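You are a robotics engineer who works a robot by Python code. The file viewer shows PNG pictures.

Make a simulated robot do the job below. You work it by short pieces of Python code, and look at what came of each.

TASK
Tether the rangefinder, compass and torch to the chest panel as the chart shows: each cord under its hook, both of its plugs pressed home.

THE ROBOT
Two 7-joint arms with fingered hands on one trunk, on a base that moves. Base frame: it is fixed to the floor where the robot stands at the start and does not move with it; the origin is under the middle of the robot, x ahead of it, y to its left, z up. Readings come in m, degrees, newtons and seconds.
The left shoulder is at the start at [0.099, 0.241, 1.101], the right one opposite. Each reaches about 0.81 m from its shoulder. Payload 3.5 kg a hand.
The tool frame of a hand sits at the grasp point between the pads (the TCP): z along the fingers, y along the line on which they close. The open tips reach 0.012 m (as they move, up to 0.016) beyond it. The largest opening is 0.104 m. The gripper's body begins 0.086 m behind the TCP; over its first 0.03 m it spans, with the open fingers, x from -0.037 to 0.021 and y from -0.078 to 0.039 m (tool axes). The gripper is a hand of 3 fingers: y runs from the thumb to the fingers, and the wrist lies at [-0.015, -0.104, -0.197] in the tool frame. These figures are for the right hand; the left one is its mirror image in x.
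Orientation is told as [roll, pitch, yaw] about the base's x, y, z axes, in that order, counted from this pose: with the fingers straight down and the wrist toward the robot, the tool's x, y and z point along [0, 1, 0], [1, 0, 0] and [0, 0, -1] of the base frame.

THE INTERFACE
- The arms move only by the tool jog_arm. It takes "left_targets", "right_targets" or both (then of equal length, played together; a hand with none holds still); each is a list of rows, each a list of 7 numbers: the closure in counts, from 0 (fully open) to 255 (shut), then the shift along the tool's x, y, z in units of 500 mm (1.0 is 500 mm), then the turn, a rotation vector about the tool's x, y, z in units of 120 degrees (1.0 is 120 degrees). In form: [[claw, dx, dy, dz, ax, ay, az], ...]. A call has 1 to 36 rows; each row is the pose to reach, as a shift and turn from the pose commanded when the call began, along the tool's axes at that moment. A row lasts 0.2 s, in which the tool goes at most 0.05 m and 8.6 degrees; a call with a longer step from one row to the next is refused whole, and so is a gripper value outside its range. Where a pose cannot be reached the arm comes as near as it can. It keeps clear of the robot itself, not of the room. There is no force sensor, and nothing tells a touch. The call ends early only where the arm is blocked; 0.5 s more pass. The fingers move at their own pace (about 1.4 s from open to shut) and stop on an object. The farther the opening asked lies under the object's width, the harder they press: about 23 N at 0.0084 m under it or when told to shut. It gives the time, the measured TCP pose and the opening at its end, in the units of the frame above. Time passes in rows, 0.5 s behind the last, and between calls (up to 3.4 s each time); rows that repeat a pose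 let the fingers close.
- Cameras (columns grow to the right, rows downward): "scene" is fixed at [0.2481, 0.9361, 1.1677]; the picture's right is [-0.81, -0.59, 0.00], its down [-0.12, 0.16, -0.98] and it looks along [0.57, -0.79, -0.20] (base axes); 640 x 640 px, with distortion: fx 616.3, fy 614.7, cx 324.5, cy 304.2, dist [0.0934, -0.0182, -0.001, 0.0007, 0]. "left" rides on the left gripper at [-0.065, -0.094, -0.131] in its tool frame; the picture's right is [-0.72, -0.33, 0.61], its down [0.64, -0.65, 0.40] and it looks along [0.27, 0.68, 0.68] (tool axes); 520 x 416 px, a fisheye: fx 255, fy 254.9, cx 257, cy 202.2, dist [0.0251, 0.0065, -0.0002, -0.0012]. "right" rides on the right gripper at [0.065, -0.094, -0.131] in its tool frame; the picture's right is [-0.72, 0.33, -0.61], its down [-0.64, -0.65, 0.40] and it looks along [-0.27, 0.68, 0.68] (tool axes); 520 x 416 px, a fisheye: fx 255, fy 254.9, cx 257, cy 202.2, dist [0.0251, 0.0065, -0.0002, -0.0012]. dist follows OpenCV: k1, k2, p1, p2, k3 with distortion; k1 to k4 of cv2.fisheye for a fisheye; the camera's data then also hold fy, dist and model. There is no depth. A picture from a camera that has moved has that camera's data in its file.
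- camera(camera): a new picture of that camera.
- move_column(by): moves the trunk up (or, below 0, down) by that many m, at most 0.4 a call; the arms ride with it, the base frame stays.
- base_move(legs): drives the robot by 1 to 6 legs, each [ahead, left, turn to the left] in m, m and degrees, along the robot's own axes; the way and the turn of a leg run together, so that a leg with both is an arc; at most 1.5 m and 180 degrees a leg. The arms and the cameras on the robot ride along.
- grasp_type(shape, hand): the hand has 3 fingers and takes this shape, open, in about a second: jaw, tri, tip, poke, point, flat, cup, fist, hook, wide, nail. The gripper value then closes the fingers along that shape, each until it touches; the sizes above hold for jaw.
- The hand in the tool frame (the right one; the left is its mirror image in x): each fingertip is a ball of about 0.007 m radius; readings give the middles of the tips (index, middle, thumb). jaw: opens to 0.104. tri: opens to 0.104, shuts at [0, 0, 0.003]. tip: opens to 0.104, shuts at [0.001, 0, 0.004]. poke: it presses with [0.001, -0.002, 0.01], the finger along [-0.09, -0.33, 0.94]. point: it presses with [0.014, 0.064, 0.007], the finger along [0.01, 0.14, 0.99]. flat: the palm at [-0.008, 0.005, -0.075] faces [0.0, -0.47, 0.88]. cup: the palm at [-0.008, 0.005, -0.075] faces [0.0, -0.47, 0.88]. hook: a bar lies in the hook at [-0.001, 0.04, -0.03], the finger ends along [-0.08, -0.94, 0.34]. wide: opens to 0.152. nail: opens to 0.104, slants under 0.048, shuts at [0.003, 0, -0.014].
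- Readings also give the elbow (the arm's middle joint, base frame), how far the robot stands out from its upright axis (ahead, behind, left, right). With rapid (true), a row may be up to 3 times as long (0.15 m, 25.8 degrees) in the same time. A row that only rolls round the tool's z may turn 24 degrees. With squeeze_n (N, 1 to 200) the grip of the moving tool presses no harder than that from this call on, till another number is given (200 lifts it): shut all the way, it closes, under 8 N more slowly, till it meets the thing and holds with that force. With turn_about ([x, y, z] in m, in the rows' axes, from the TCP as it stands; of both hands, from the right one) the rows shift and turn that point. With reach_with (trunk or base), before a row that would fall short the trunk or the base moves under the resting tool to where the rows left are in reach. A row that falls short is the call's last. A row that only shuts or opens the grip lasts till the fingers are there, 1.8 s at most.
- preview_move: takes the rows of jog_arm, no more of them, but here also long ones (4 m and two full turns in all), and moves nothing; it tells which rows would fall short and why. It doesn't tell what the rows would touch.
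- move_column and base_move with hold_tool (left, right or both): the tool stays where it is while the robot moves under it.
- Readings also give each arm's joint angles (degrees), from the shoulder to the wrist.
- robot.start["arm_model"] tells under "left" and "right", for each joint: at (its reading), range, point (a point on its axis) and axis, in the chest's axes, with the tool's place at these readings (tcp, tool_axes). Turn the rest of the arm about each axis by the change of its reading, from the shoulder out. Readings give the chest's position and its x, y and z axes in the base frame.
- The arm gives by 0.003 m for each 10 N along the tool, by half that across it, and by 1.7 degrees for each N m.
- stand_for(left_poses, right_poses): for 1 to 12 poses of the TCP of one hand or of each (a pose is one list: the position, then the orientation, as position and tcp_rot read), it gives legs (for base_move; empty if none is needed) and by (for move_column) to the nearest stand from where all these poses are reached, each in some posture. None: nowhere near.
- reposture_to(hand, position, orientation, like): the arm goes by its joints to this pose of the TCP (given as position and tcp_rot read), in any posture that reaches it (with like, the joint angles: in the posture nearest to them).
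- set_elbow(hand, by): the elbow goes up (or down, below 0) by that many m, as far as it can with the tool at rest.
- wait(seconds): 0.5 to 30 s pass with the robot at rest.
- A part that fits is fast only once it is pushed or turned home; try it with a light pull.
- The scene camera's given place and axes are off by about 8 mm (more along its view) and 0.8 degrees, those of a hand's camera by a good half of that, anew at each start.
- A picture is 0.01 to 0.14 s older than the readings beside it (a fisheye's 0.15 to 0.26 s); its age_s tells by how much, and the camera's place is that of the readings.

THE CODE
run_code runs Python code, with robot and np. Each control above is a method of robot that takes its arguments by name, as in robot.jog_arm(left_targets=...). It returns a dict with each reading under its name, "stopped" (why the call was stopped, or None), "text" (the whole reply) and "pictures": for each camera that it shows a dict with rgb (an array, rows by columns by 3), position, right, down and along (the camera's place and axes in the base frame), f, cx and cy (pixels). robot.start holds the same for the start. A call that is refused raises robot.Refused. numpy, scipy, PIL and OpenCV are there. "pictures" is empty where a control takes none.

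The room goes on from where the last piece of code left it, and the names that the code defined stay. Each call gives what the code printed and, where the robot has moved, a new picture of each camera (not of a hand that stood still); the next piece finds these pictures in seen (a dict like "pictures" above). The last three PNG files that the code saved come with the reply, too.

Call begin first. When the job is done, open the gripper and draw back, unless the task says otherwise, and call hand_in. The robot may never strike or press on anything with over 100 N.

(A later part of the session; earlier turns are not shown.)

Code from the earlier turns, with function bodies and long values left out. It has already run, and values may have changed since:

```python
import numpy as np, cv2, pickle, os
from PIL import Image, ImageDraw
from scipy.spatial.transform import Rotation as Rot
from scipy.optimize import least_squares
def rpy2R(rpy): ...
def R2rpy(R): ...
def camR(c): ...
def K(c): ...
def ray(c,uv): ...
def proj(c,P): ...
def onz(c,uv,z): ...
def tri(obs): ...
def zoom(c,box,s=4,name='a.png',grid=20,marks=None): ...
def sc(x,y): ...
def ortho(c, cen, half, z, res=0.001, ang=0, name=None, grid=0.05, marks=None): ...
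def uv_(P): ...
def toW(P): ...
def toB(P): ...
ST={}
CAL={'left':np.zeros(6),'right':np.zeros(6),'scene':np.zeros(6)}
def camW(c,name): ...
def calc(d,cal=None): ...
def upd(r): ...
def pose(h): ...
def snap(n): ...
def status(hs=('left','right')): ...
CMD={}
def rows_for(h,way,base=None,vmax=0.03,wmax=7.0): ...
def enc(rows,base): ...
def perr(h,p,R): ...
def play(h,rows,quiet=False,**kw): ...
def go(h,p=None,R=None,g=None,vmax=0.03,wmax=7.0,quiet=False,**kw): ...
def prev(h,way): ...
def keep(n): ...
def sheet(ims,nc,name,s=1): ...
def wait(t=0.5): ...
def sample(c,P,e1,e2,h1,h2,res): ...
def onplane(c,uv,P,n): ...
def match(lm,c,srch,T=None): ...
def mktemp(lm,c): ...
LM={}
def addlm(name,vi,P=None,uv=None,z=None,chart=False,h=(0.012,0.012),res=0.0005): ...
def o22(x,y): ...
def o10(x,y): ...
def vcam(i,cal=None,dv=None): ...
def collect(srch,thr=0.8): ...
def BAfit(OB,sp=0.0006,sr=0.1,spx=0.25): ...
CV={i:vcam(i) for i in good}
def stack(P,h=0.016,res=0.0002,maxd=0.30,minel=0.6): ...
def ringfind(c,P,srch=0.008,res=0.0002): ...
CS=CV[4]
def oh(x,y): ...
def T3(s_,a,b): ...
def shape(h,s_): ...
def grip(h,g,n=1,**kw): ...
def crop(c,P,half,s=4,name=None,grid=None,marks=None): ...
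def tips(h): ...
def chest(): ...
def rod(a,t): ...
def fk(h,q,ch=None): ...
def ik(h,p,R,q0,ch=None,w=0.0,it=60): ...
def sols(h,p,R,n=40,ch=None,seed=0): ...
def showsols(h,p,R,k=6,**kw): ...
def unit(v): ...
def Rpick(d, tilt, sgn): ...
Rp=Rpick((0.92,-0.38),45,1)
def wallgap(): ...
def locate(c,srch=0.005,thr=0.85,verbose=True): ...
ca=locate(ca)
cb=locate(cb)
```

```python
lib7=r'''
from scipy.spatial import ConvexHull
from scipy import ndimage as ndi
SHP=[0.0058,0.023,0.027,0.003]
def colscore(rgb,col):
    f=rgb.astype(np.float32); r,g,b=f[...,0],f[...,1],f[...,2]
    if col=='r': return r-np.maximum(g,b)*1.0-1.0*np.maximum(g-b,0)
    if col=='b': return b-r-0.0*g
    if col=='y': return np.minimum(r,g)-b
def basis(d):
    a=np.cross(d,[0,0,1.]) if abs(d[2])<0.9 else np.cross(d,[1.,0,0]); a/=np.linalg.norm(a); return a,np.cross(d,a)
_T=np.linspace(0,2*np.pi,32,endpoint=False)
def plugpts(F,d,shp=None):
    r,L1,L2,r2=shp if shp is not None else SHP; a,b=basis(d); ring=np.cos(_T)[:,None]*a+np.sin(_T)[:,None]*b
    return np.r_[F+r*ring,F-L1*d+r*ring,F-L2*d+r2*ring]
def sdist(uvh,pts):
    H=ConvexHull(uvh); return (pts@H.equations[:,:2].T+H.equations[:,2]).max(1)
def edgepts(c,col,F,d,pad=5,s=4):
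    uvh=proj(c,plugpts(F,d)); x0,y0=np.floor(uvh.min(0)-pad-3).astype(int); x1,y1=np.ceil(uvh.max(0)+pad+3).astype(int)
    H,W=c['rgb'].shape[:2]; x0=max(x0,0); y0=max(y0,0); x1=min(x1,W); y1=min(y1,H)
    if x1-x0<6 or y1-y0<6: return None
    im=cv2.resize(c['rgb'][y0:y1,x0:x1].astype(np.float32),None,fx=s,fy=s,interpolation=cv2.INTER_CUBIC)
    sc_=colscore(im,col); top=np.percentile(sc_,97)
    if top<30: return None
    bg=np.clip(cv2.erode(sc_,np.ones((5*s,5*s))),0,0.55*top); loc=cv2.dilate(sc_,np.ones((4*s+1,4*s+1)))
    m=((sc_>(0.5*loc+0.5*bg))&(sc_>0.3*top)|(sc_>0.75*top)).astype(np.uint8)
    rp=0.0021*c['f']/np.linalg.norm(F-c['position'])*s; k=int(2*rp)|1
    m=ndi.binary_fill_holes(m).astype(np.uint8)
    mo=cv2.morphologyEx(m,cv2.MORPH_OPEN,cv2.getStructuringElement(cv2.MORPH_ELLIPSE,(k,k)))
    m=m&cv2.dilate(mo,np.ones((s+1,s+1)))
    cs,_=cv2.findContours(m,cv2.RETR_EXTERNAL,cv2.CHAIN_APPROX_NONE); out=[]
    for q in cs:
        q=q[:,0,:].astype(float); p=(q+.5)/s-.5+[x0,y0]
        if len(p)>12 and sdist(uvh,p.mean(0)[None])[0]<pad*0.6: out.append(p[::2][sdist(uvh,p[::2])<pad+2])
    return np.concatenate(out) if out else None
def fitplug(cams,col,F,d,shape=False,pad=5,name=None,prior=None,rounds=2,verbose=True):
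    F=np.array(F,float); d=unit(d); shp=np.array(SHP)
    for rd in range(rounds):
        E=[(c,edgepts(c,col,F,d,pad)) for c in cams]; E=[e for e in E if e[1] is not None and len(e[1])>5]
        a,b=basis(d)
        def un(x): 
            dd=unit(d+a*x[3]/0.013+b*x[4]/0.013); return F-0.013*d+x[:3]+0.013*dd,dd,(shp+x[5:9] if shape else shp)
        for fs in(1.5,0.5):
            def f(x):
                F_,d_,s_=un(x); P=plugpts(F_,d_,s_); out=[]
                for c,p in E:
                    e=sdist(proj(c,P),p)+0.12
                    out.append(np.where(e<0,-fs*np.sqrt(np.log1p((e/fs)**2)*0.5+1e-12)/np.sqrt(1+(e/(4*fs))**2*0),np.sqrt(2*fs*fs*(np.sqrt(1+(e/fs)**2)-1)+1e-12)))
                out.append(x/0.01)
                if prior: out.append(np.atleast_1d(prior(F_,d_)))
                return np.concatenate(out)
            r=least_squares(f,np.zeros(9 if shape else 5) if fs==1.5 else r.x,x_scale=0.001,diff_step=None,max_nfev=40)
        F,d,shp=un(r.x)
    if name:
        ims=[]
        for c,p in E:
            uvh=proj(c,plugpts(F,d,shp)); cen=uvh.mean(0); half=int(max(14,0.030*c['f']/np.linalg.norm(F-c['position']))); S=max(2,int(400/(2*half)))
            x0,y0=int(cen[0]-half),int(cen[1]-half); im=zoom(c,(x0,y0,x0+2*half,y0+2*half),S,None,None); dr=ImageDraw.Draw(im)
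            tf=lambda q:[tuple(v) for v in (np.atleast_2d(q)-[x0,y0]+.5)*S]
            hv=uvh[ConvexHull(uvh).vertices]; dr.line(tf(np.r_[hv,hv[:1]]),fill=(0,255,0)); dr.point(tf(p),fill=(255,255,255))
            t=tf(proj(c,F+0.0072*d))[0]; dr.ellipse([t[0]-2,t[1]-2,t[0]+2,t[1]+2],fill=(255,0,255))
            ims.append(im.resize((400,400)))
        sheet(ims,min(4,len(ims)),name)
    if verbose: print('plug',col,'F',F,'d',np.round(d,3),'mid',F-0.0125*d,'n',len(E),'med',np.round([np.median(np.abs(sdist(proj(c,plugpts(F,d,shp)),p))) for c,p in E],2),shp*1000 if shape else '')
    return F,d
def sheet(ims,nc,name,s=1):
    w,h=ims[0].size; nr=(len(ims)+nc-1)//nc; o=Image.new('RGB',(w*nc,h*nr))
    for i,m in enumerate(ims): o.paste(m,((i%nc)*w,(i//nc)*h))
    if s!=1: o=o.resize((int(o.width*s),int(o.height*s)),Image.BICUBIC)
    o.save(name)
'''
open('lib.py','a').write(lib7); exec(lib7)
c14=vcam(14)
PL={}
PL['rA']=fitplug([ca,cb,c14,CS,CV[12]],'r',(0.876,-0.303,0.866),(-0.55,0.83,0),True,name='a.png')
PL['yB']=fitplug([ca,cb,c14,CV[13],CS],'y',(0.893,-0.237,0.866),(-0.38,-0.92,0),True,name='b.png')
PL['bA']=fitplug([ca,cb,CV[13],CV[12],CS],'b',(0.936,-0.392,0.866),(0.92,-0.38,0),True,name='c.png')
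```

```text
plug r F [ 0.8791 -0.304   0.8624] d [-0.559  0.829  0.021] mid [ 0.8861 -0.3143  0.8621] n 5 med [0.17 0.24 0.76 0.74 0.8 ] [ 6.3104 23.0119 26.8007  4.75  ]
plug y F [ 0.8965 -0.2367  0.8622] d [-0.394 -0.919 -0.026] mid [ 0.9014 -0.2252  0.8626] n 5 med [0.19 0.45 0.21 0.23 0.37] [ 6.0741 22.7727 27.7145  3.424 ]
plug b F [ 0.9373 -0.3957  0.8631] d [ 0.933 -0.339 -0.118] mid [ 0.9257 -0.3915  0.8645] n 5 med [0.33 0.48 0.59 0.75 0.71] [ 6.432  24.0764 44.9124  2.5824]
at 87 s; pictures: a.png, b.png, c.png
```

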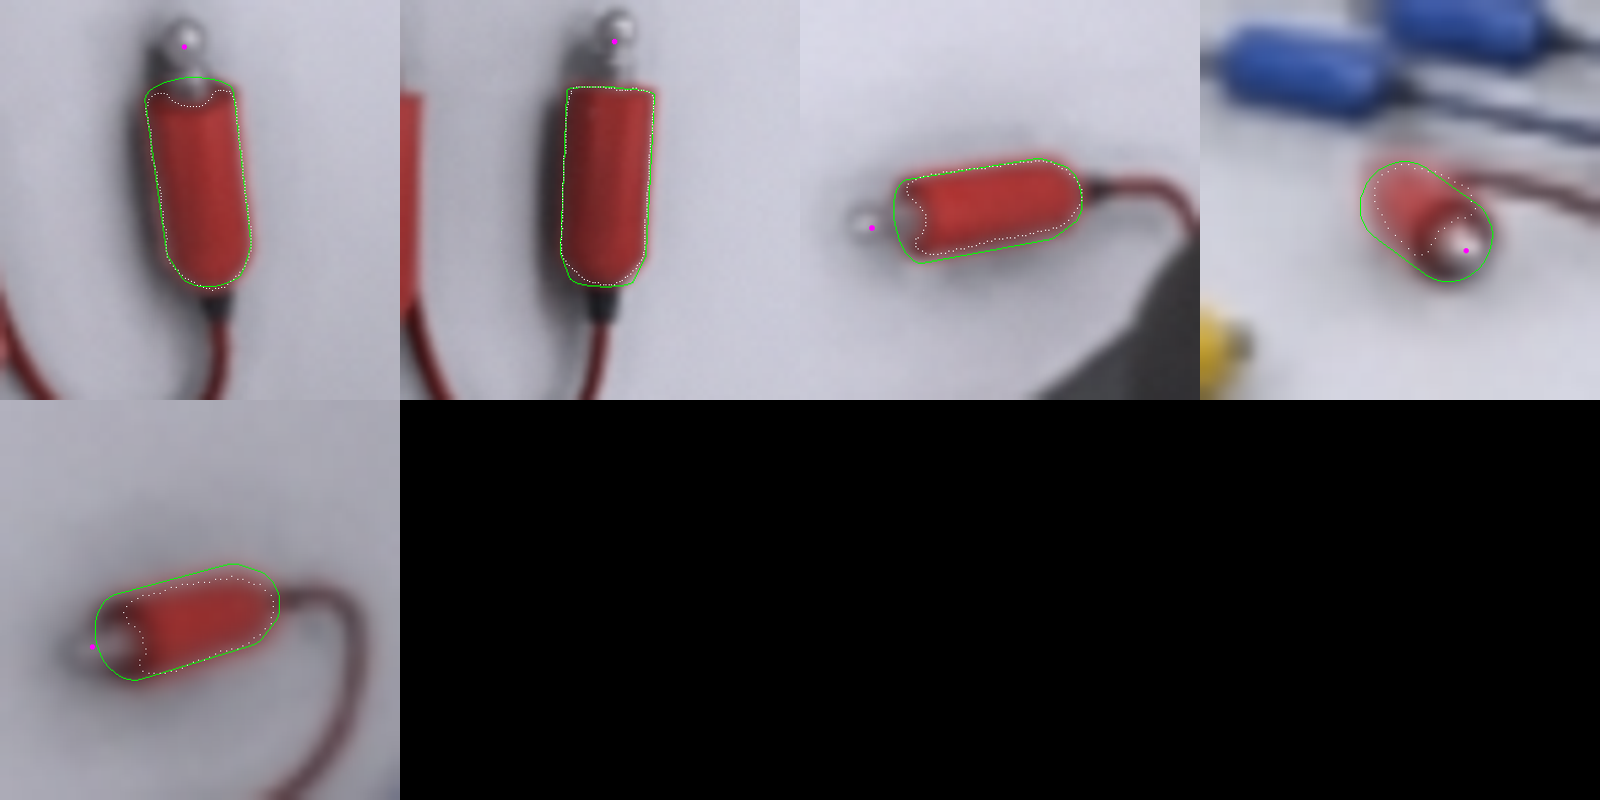

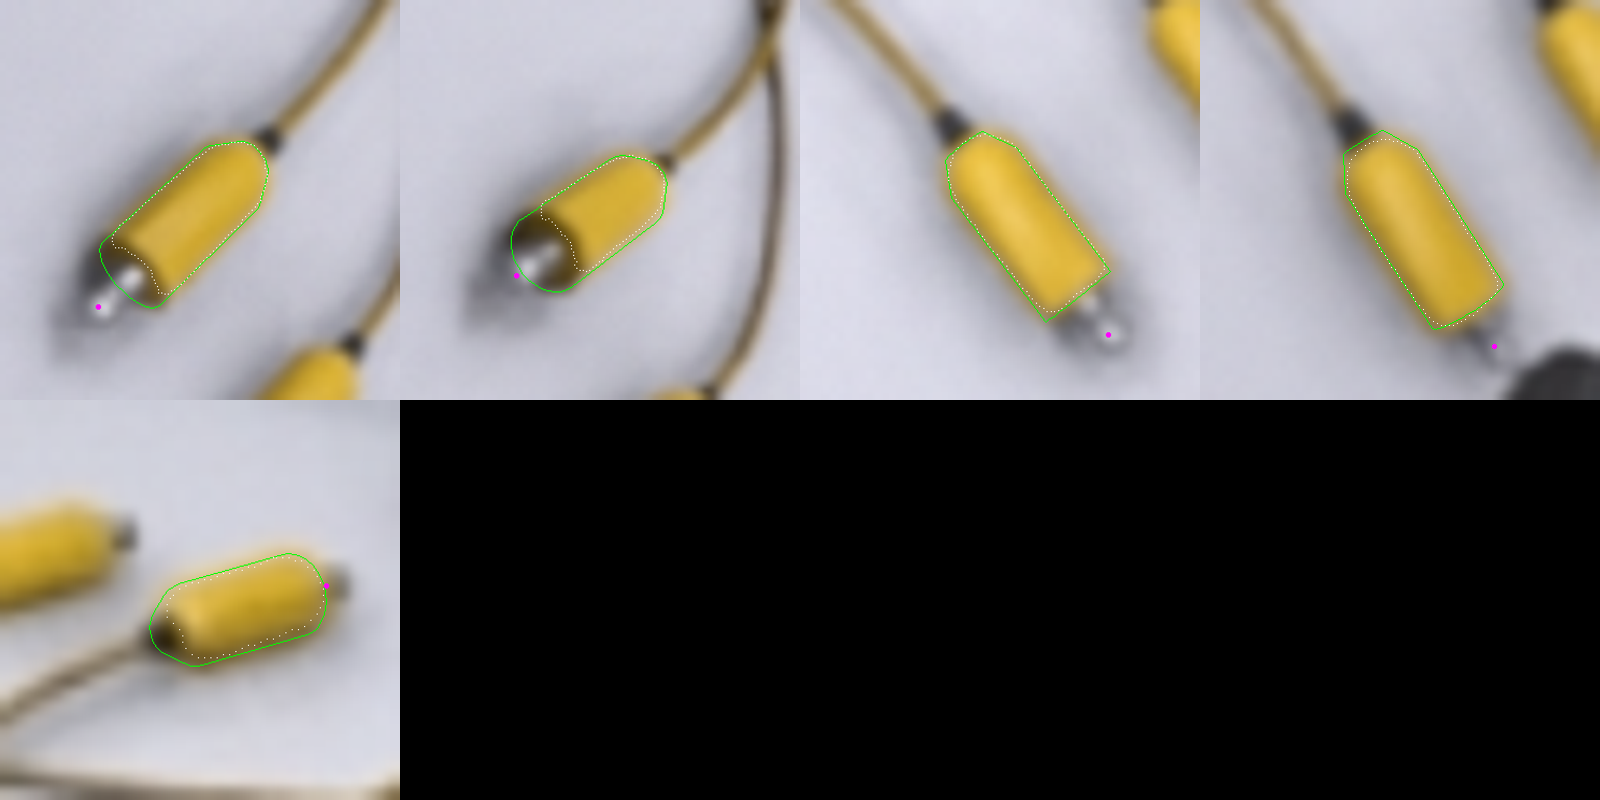

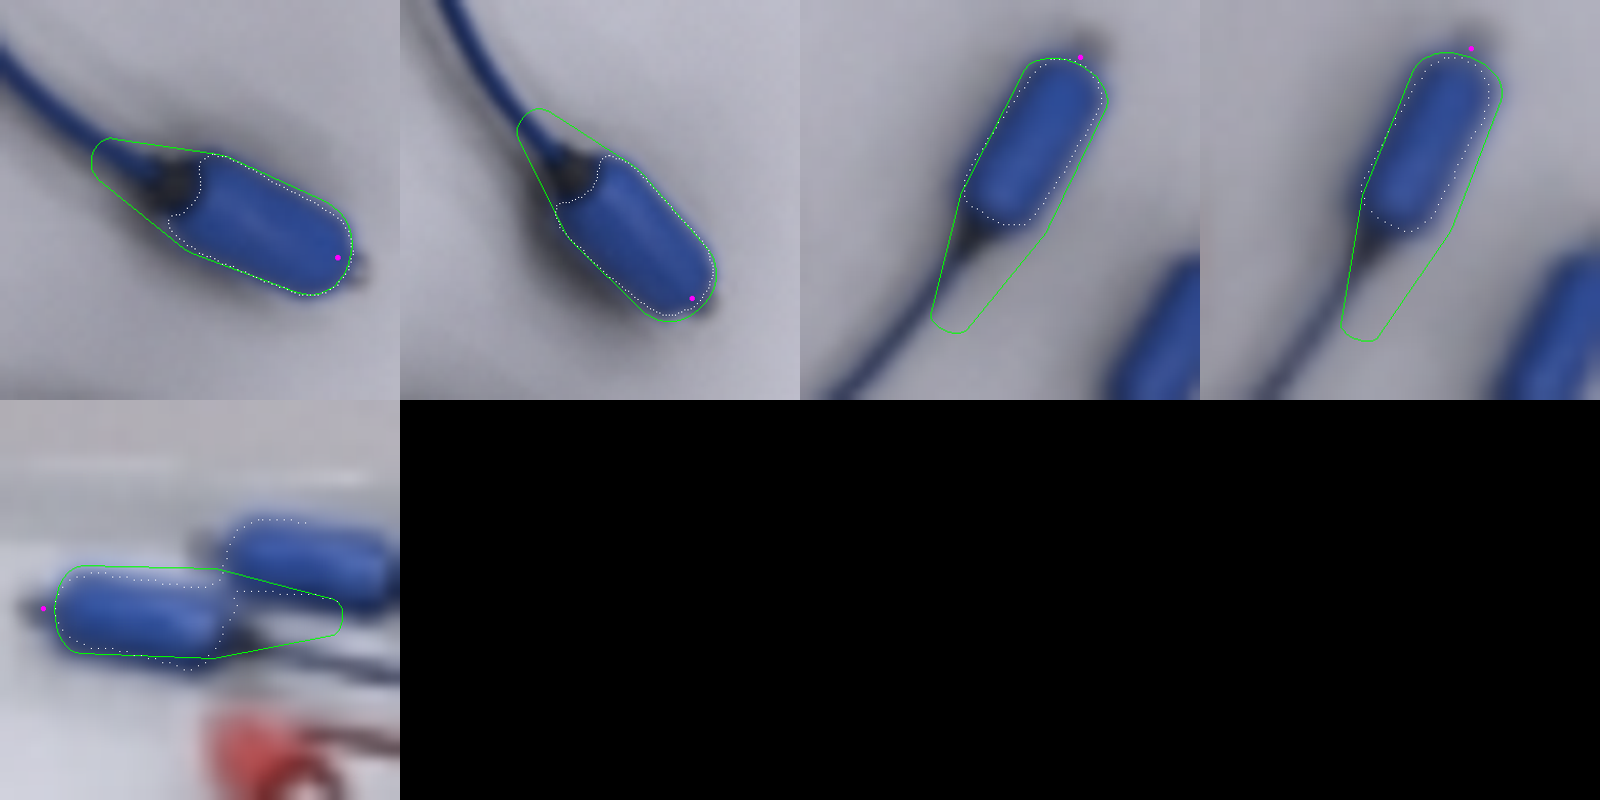

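```python
SHP[:]=[0.0062,0.023,0.028,0.003]
flat=lambda F,d: [d[2]/0.01,(F[2]-0.8623)/0.0005]
PL['bA']=fitplug([ca,cb,CV[13],CV[12]],'b',(0.936,-0.394,0.8623),(0.92,-0.38,0),name='a.png',prior=flat)
PL['bB']=fitplug([ca,cb,CV[13],CV[12]],'b',(0.922,-0.432,0.8623),(0.92,-0.38,0),prior=flat)
lib8=r'''
def goc(h,p,R=None,n=2,tol=0.0007,quiet=False,**kw):
    p=np.array(p,float); R=CMD.get(h,pose(h))[1] if R is None else R
    ok=go(h,p,R,quiet=True,**kw)
    for i in range(n):
        if not ok: return False
        dp,dr=perr(h,p,R)
        if np.linalg.norm(dp)<tol and np.linalg.norm(dr)<0.6: break
        CMD[h]=(p+0.8*dp,Rot.from_rotvec(np.radians(0.7*dr)).as_matrix()@R); ok=go(h,p,R,quiet=True,**kw)
    dp,dr=perr(h,p,R)
    if not quiet: print(h,'at',pose(h)[0],'err mm',np.round(dp*1000,1),'deg',np.round(dr,1),'gap',ST[h+'_finger_gap'],'elb',np.round(toW(ST[h+'_elbow']),2),'q',np.round(ST[h+'_joint angles']).astype(int))
    return ok
'''
open('lib.py','a').write(lib8); exec(lib8)
grip('right',188,2)
F,d=PL['bA']; Rp=Rpick(d,45,1); PINCH=np.array([-0.0005,0,0.0033])
mid=F-0.0135*d
pg=mid-Rp@PINCH
go('right',pg+[0,0.02,0.06],Rp); print(wallgap())
goc('right',pg+[0,0,0.03],Rp); print(wallgap())
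cc1=locate(snap('right')); cs=snap('scene')
print(tips('right'),mid)
crop(cc1,mid,60,6,'b.png',marks=list(tips('right'))+[mid]); crop(cs,mid,90,5,'c.png',marks=list(tips('right'))+[mid])
```

```text
plug b F [ 0.9374 -0.3959  0.8637] d [ 0.933 -0.36  -0.006] mid [ 0.9257 -0.3914  0.8638] n 4 med [0.38 0.45 0.47 0.62] 
plug b F [ 0.9223 -0.4348  0.864 ] d [ 0.931 -0.365 -0.007] mid [ 0.9107 -0.4303  0.8641] n 4 med [0.59 0.42 0.47 0.54] 
right g 188 gap 0.0263 tips [[0.3, 18.1, 4.3], [-9.5, -4.1, -47.3], [0.4, -21.0, 2.9]]
right at [ 0.9219 -0.3727  0.9259] err mm [-0.4 -2.6  0.2] deg [ 0.   0.1 -0.2] gap 0.0282 elb [ 0.49 -0.38  1.11] q [  64   73  -59   73  120  -38 -107]
0.05456920625168454
right at [ 0.9222 -0.3899  0.8957] err mm [-0.1  0.2 -0. ] deg [-0.3  0.   0.2] gap 0.0283 elb [ 0.49 -0.38  1.09] q [  60   70  -57   66  124  -40 -117]
0.03656920625168453
no landmarks
[[ 0.9311 -0.3733  0.8929]
 [ 0.8957 -0.384   0.9358]
 [ 0.9163 -0.4113  0.8935]] [ 0.9248 -0.3911  0.8638]
at 90 s; pictures: scene, right, a.png, b.png, c.png
```

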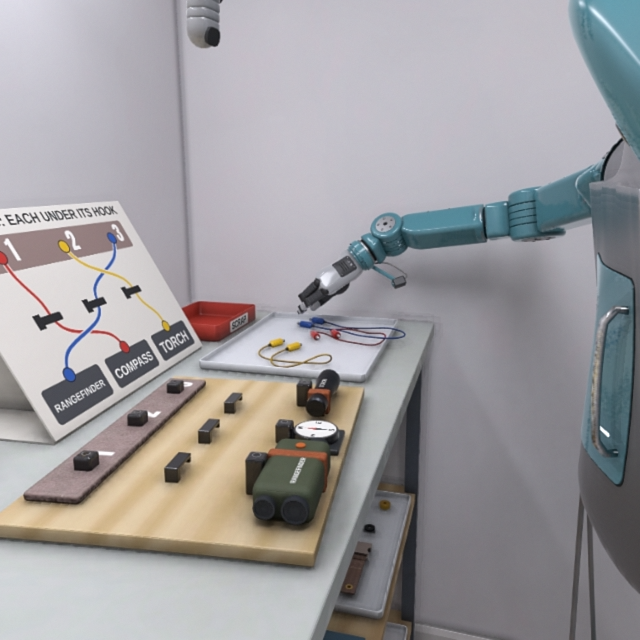

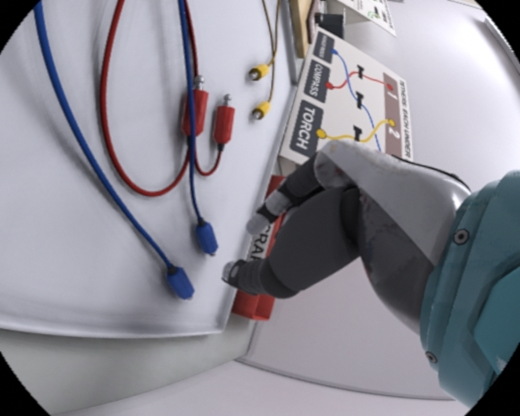

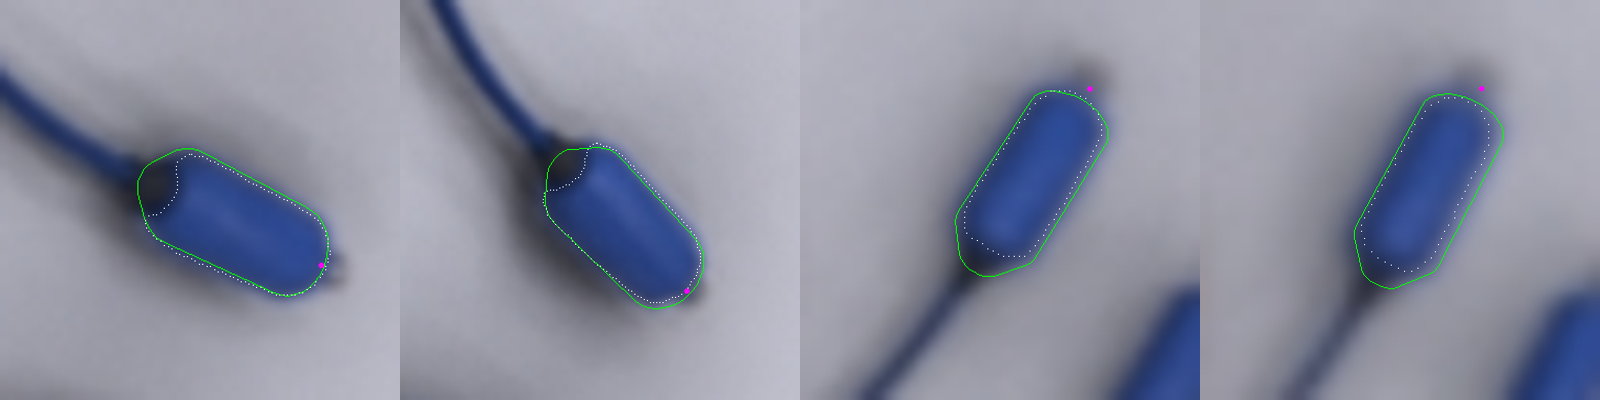

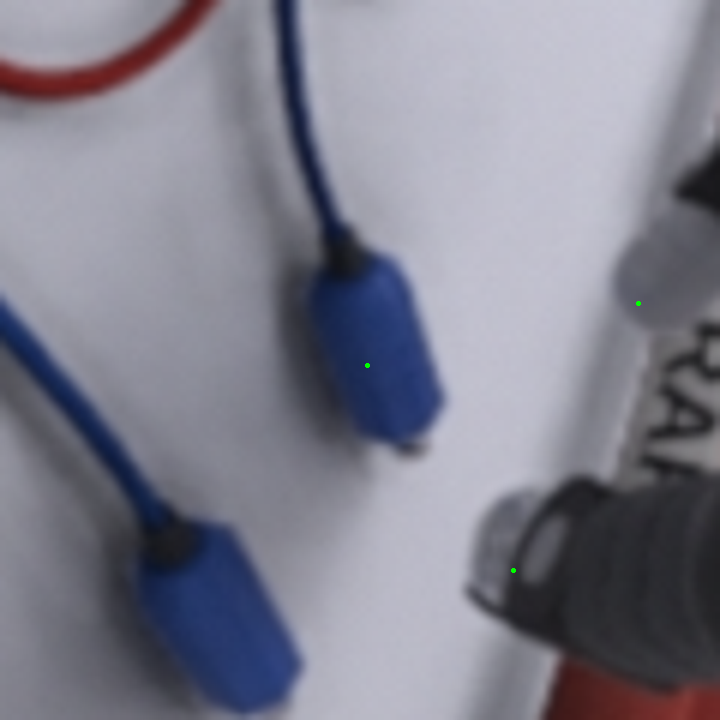

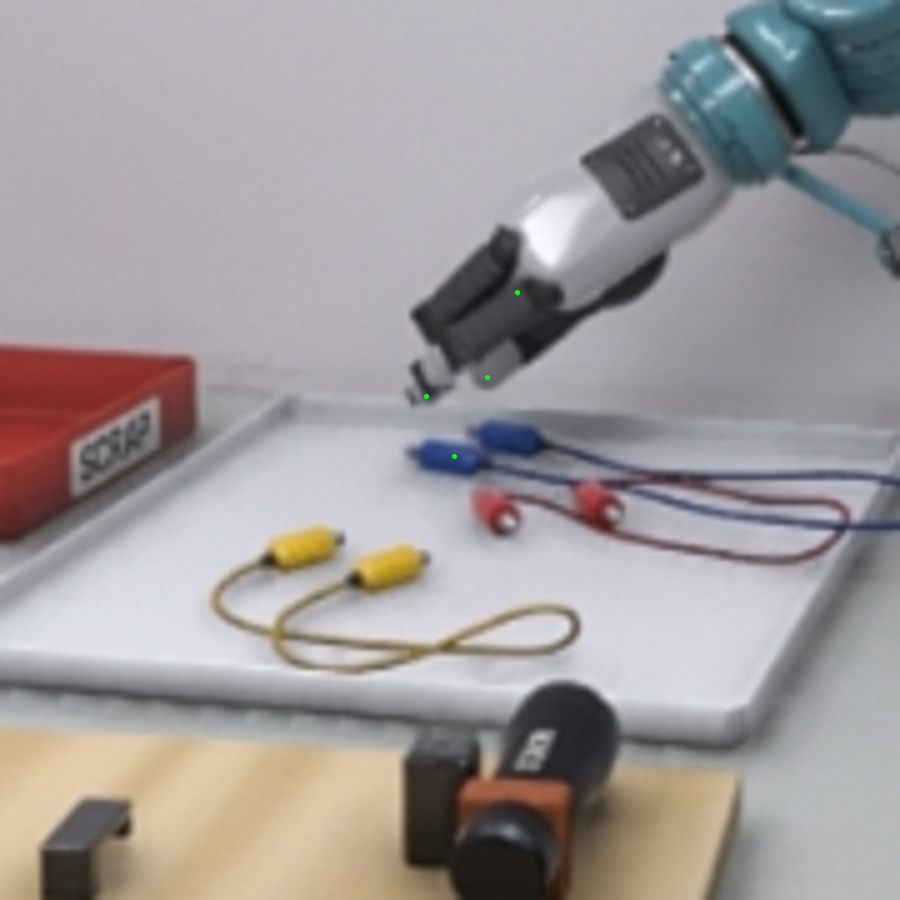

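```python
F,d=fitplug([ca,cb,cc1,CV[13],CV[12]],'b',*PL['bA'],prior=lambda F,d:[d[2]/0.02])
mid=F-0.0135*d; Rp=Rpick(d,45,1); print(ST['right_fingertips'])
def pinch(h):
    t=np.array(ST[h+'_fingertips']); return (t[0]+t[2])/2
pg=mid-Rp@PINCH
goc('right',pg+[0,0,0.012],Rp,vmax=0.01); print(wallgap())
cc2=snap('right')
F,d=fitplug([ca,cb,cc1,cc2,CV[13],CV[12]],'b',F,d,prior=lambda F,d:[d[2]/0.02],name='a.png'); mid=F-0.0135*d
pg=mid-Rp@PINCH+[0,0,0.001]
goc('right',pg,Rp,vmax=0.004,n=1); print(wallgap())
cc3=snap('right'); cs=snap('scene')
print(tips('right'),mid,ST['right_fingertips'])
crop(cc3,mid,50,8,'b.png',marks=list(tips('right'))+[mid]); crop(cs,mid,50,8,'c.png',marks=list(tips('right'))+[mid])
```

```text
plug b F [ 0.9349 -0.3947  0.8657] d [ 0.937 -0.35  -0.001] mid [ 0.9231 -0.3903  0.8657] n 5 med [0.29 0.51 0.61 1.06 0.64] 
[[0.0002, 0.0187, 0.0036], [-0.0095, -0.0041, -0.0473], [0.0001, -0.0221, 0.0032]]
right at [ 0.9212 -0.3888  0.8809] err mm [1.5 0.2 1.2] deg [-0.1  0.  -0.1] gap 0.0283 elb [ 0.5  -0.38  1.09] q [  57   69  -55   64  126  -39 -120]
0.03547616449488633
plug b F [ 0.936  -0.3953  0.8643] d [ 0.932 -0.362  0.004] mid [ 0.9243 -0.3908  0.8643] n 6 med [0.43 0.27 1.77 1.46 0.65 0.69] 
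right at [ 0.9205 -0.3897  0.8674] err mm [-0.4 -0.2  0.1] deg [-0.1  0.  -0.1] gap 0.0283 elb [ 0.5  -0.37  1.08] q [  56   67  -54   62  127  -39 -122]
0.03456920625168458
[[ 0.9294 -0.373   0.8647]
 [ 0.8941 -0.3841  0.9076]
 [ 0.9148 -0.4112  0.8651]] [ 0.9234 -0.3904  0.8643] [[0.0002, 0.0187, 0.0036], [-0.0095, -0.0041, -0.0473], [0.0001, -0.0221, 0.0032]]
at 93 s; pictures: scene, right, a.png, b.png, c.png
```

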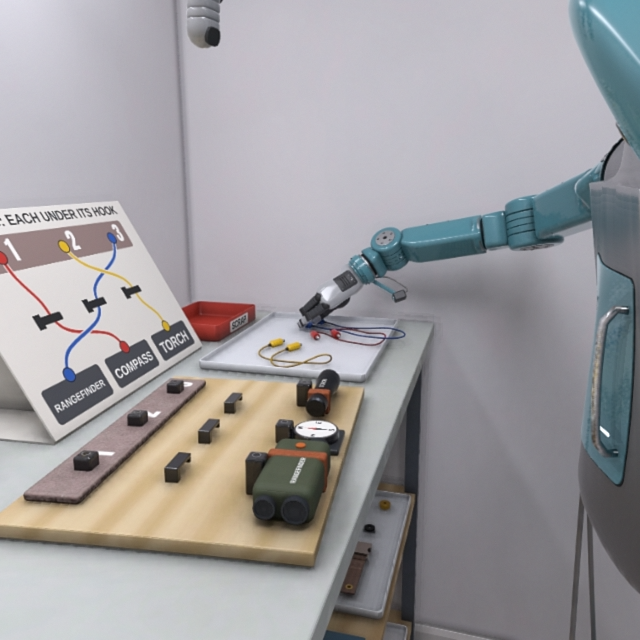

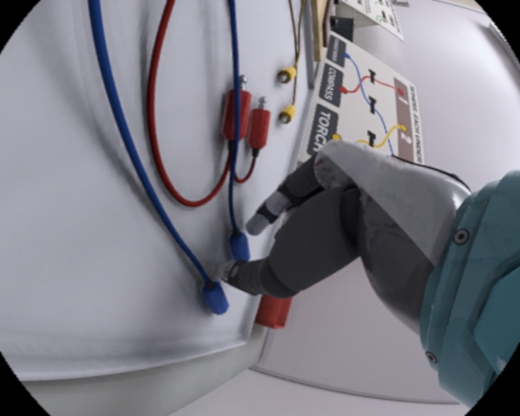

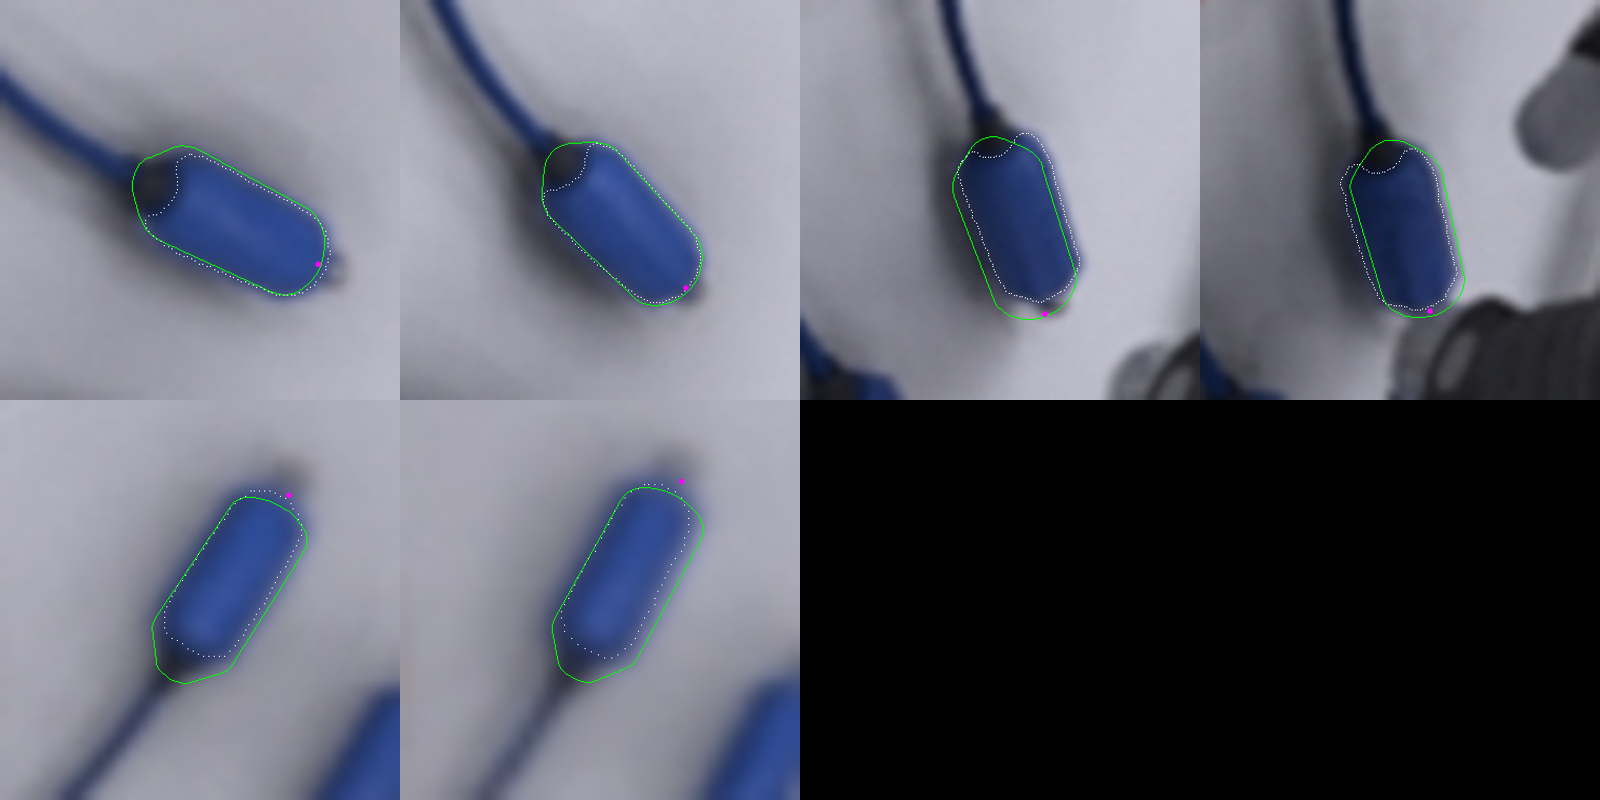

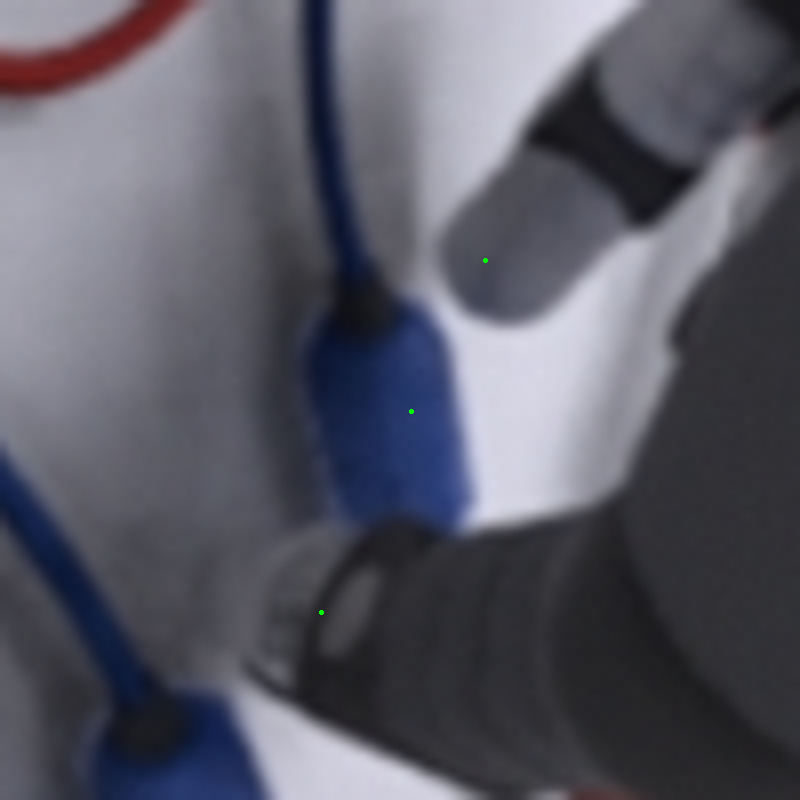

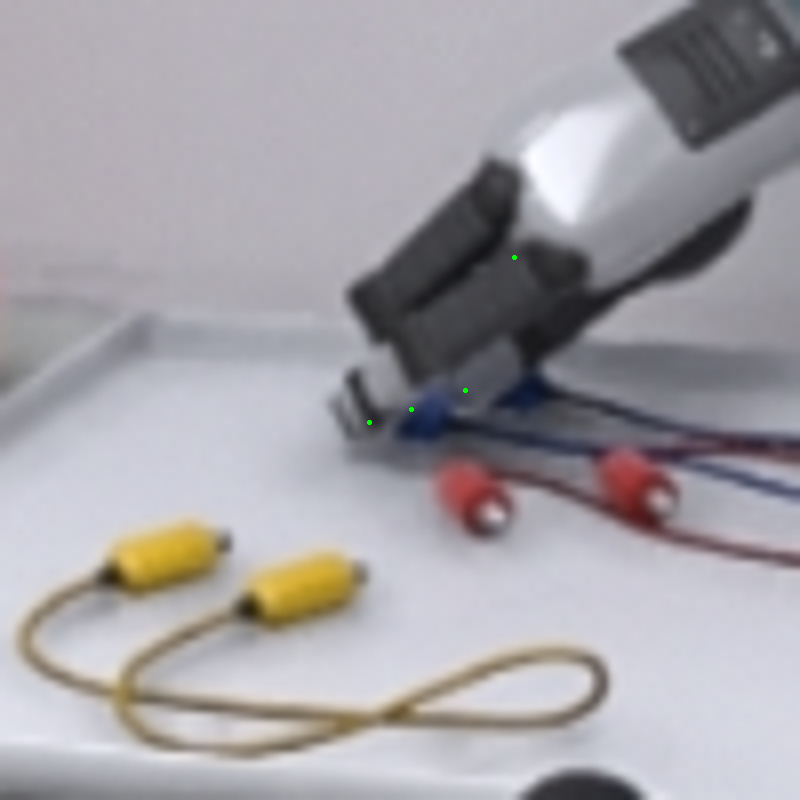

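```python
p,R=CMD['right']
go('right',p+[0,0,-0.0016],vmax=0.002)
c1=snap('right')
grip('right',255,1,squeeze_n=10); c2=snap('right'); print(pose('right')[0])
go('right',p+[0,0,0.02],vmax=0.006); c3=snap('right'); print(ST['right_fingertips'])
cs=snap('scene')
sheet([crop(c,c['tool'][0],45,5) for c in(c1,c2,c3)],3,'a.png'); crop(cs,pose('right')[0],50,8,'b.png')
```

```text
right at [ 0.9197 -0.3908  0.8657] err mm [-1.2 -1.3  0. ] deg [-0.2  0.1 -0.1] gap 0.0283 elb [ 0.5  -0.37  1.08] q [  56   67  -54   62  128  -39 -123]
right g 255 gap 0.0035 tips [[0.6, 11.7, 4.5], [-9.5, -4.1, -47.3], [0.2, -13.5, 4.2]]
[ 0.9199 -0.3903  0.8662]
right at [ 0.9204 -0.3911  0.8865] err mm [-0.5 -1.6 -0.8] deg [-0.2  0.2  0. ] gap 0.008 elb [ 0.5  -0.38  1.09] q [  60   69  -58   65  127  -39 -120]
[[0.0007, 0.0104, 0.0043], [-0.009, -0.0024, -0.0565], [0.0004, -0.0117, 0.0036]]
at 96 s; pictures: scene, right, a.png, b.png
```

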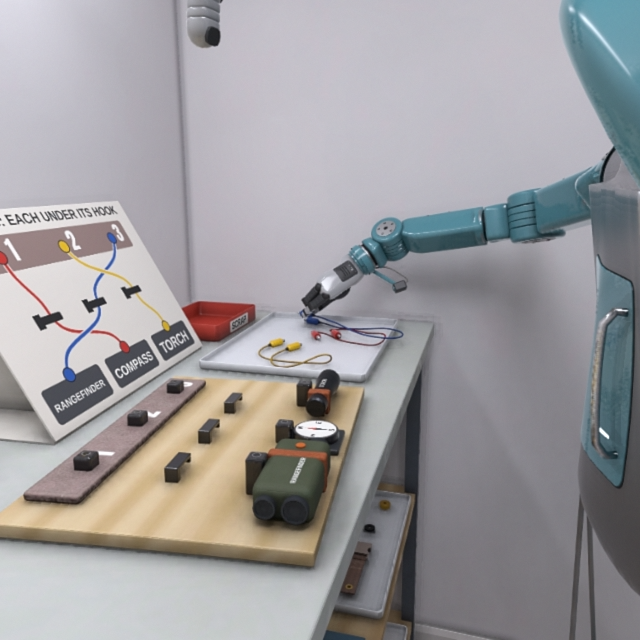

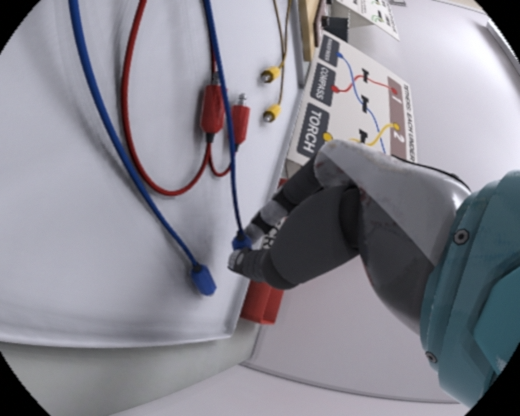

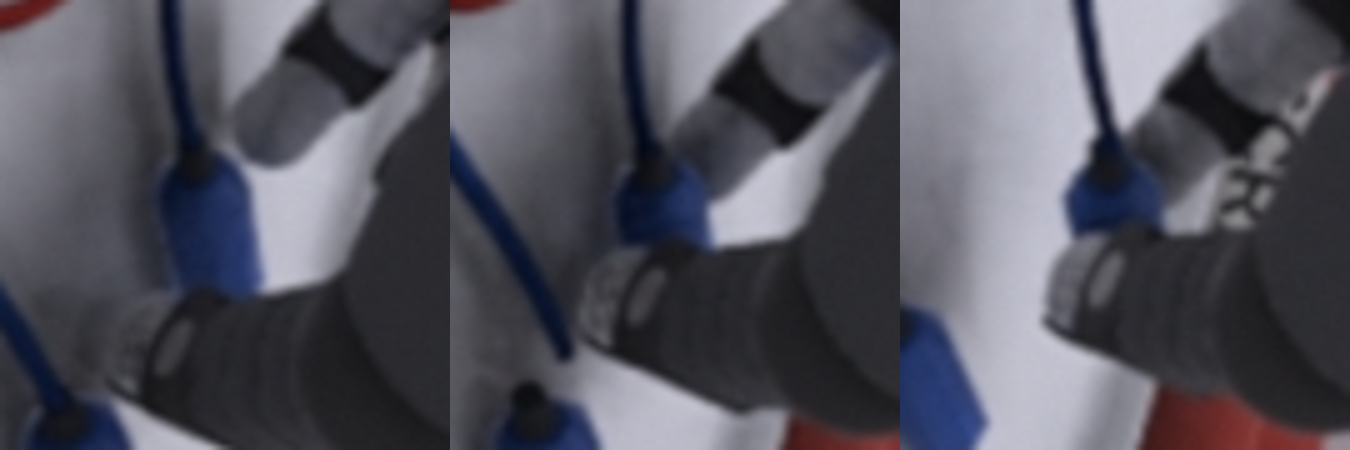

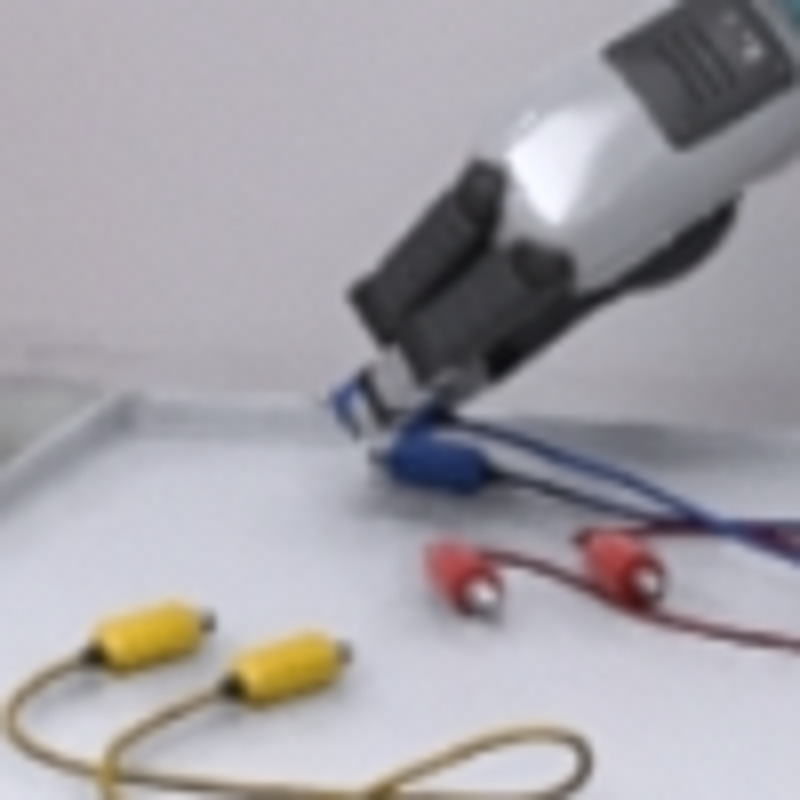

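```python
c4=snap('right')
Fb,db=PL['bB']
sheet([crop(c,Fb-0.03*db,45,5) for c in(c1,c2,c3,c4)],4,'a.png')
sheet([Image.fromarray(c['rgb']) for c in(c1,c2,c3,c4)],2,'b.png',1.4)
print([c['age_s'] for c in(c1,c2,c3,c4)],ST['right_fingertips'],ST['right_finger_gap'])
```

```text
[0.203, 0.215, 0.193, 0.193] [[0.0007, 0.0104, 0.0043], [-0.009, -0.0024, -0.0565], [0.0004, -0.0117, 0.0036]] 0.008
at 96 s; pictures: a.png, b.png
```

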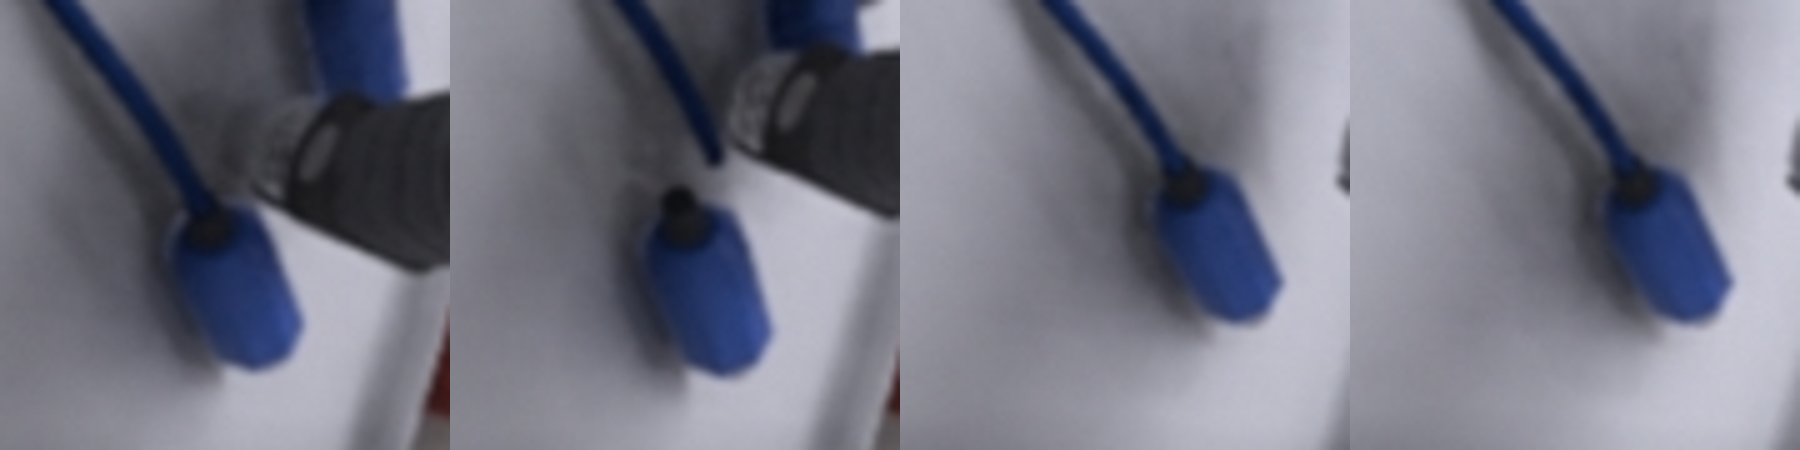

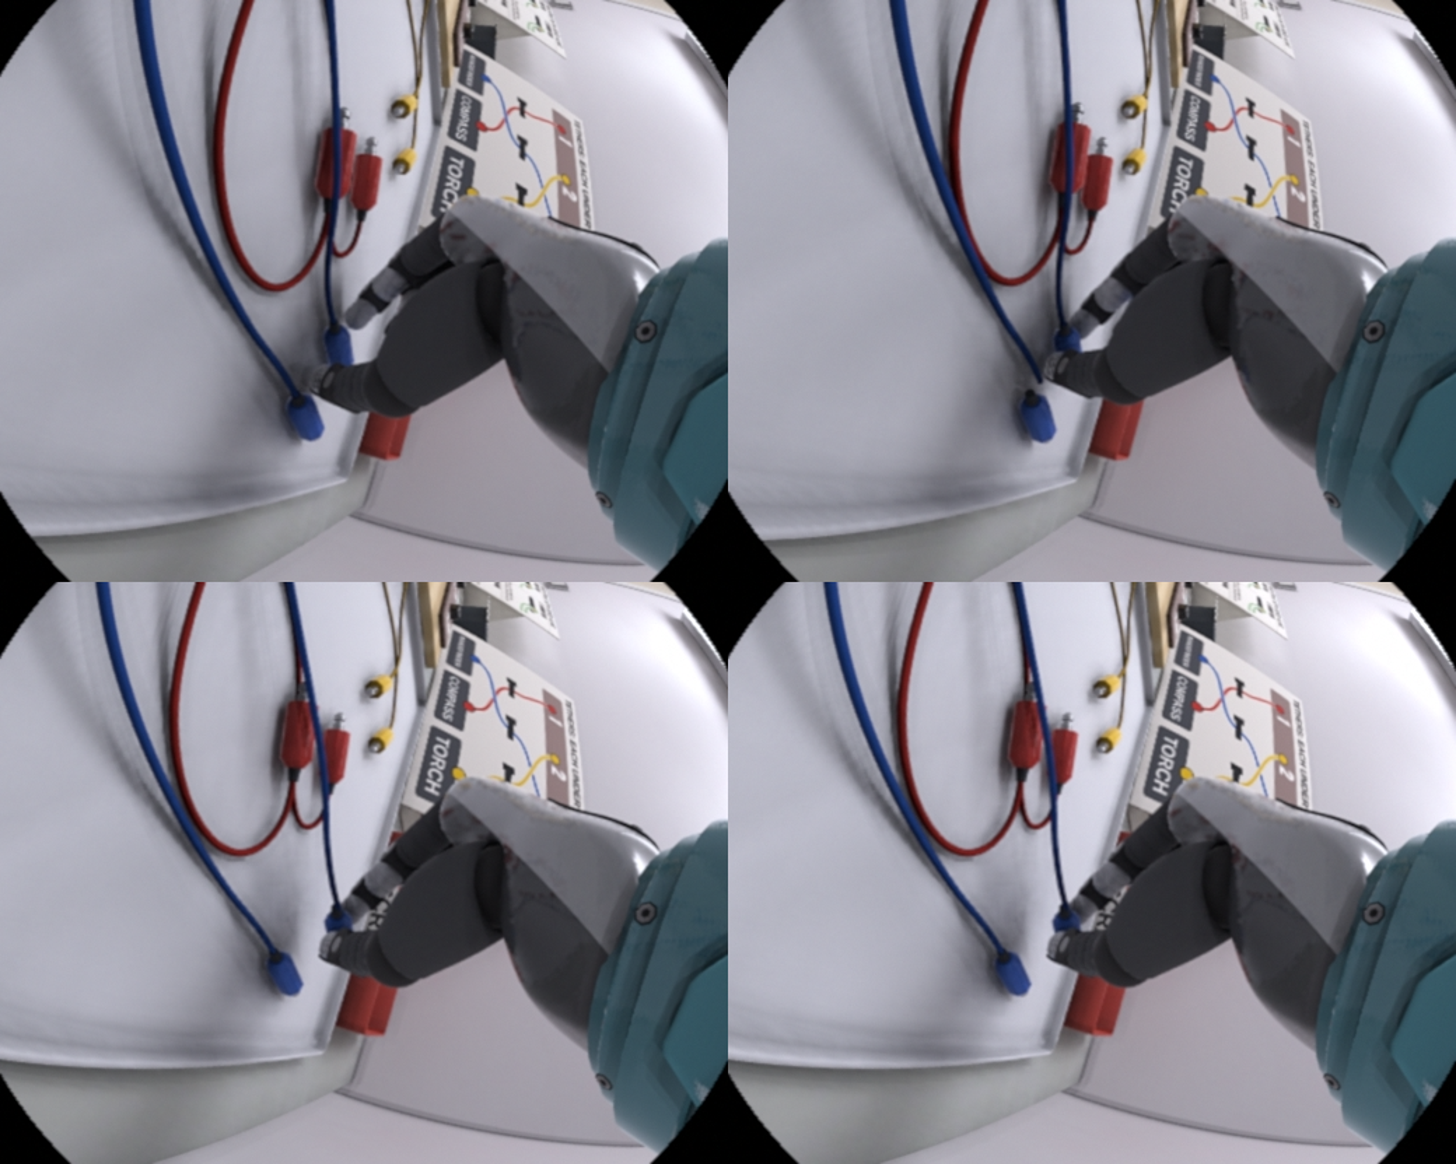

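```python
p,R=CMD['right']
grip('right',255,2,squeeze_n=16); c5=snap('right')
go('right',(0.90,-0.37,1.03),vmax=0.015); print(wallgap(),ST['right_fingertips'])
c6=snap('right'); cs=snap('scene')
sheet([crop(c,c['tool'][0],45,5) for c in(c4,c5,c6)],3,'a.png'); zoom(cs,(240,180,440,380),5,'b.png',None)
```

```text
right g 255 gap 0.0064 tips [[5.0, 10.5, 4.2], [-7.9, -1.9, -58.6], [-2.8, -9.9, 2.0]]
right at [ 0.901  -0.3714  1.0297] err mm [ 1.  -1.4 -0.3] deg [-0.2  0.1 -0.2] gap 0.0083 elb [ 0.47 -0.4   1.14] q [ 73  79 -55  81 112 -50 -94]
0.05847616449488635 [[0.002, 0.0116, 0.0046], [-0.0079, -0.0019, -0.0586], [0.002, -0.012, 0.003]]
at 100 s; pictures: scene, right, a.png, b.png
```

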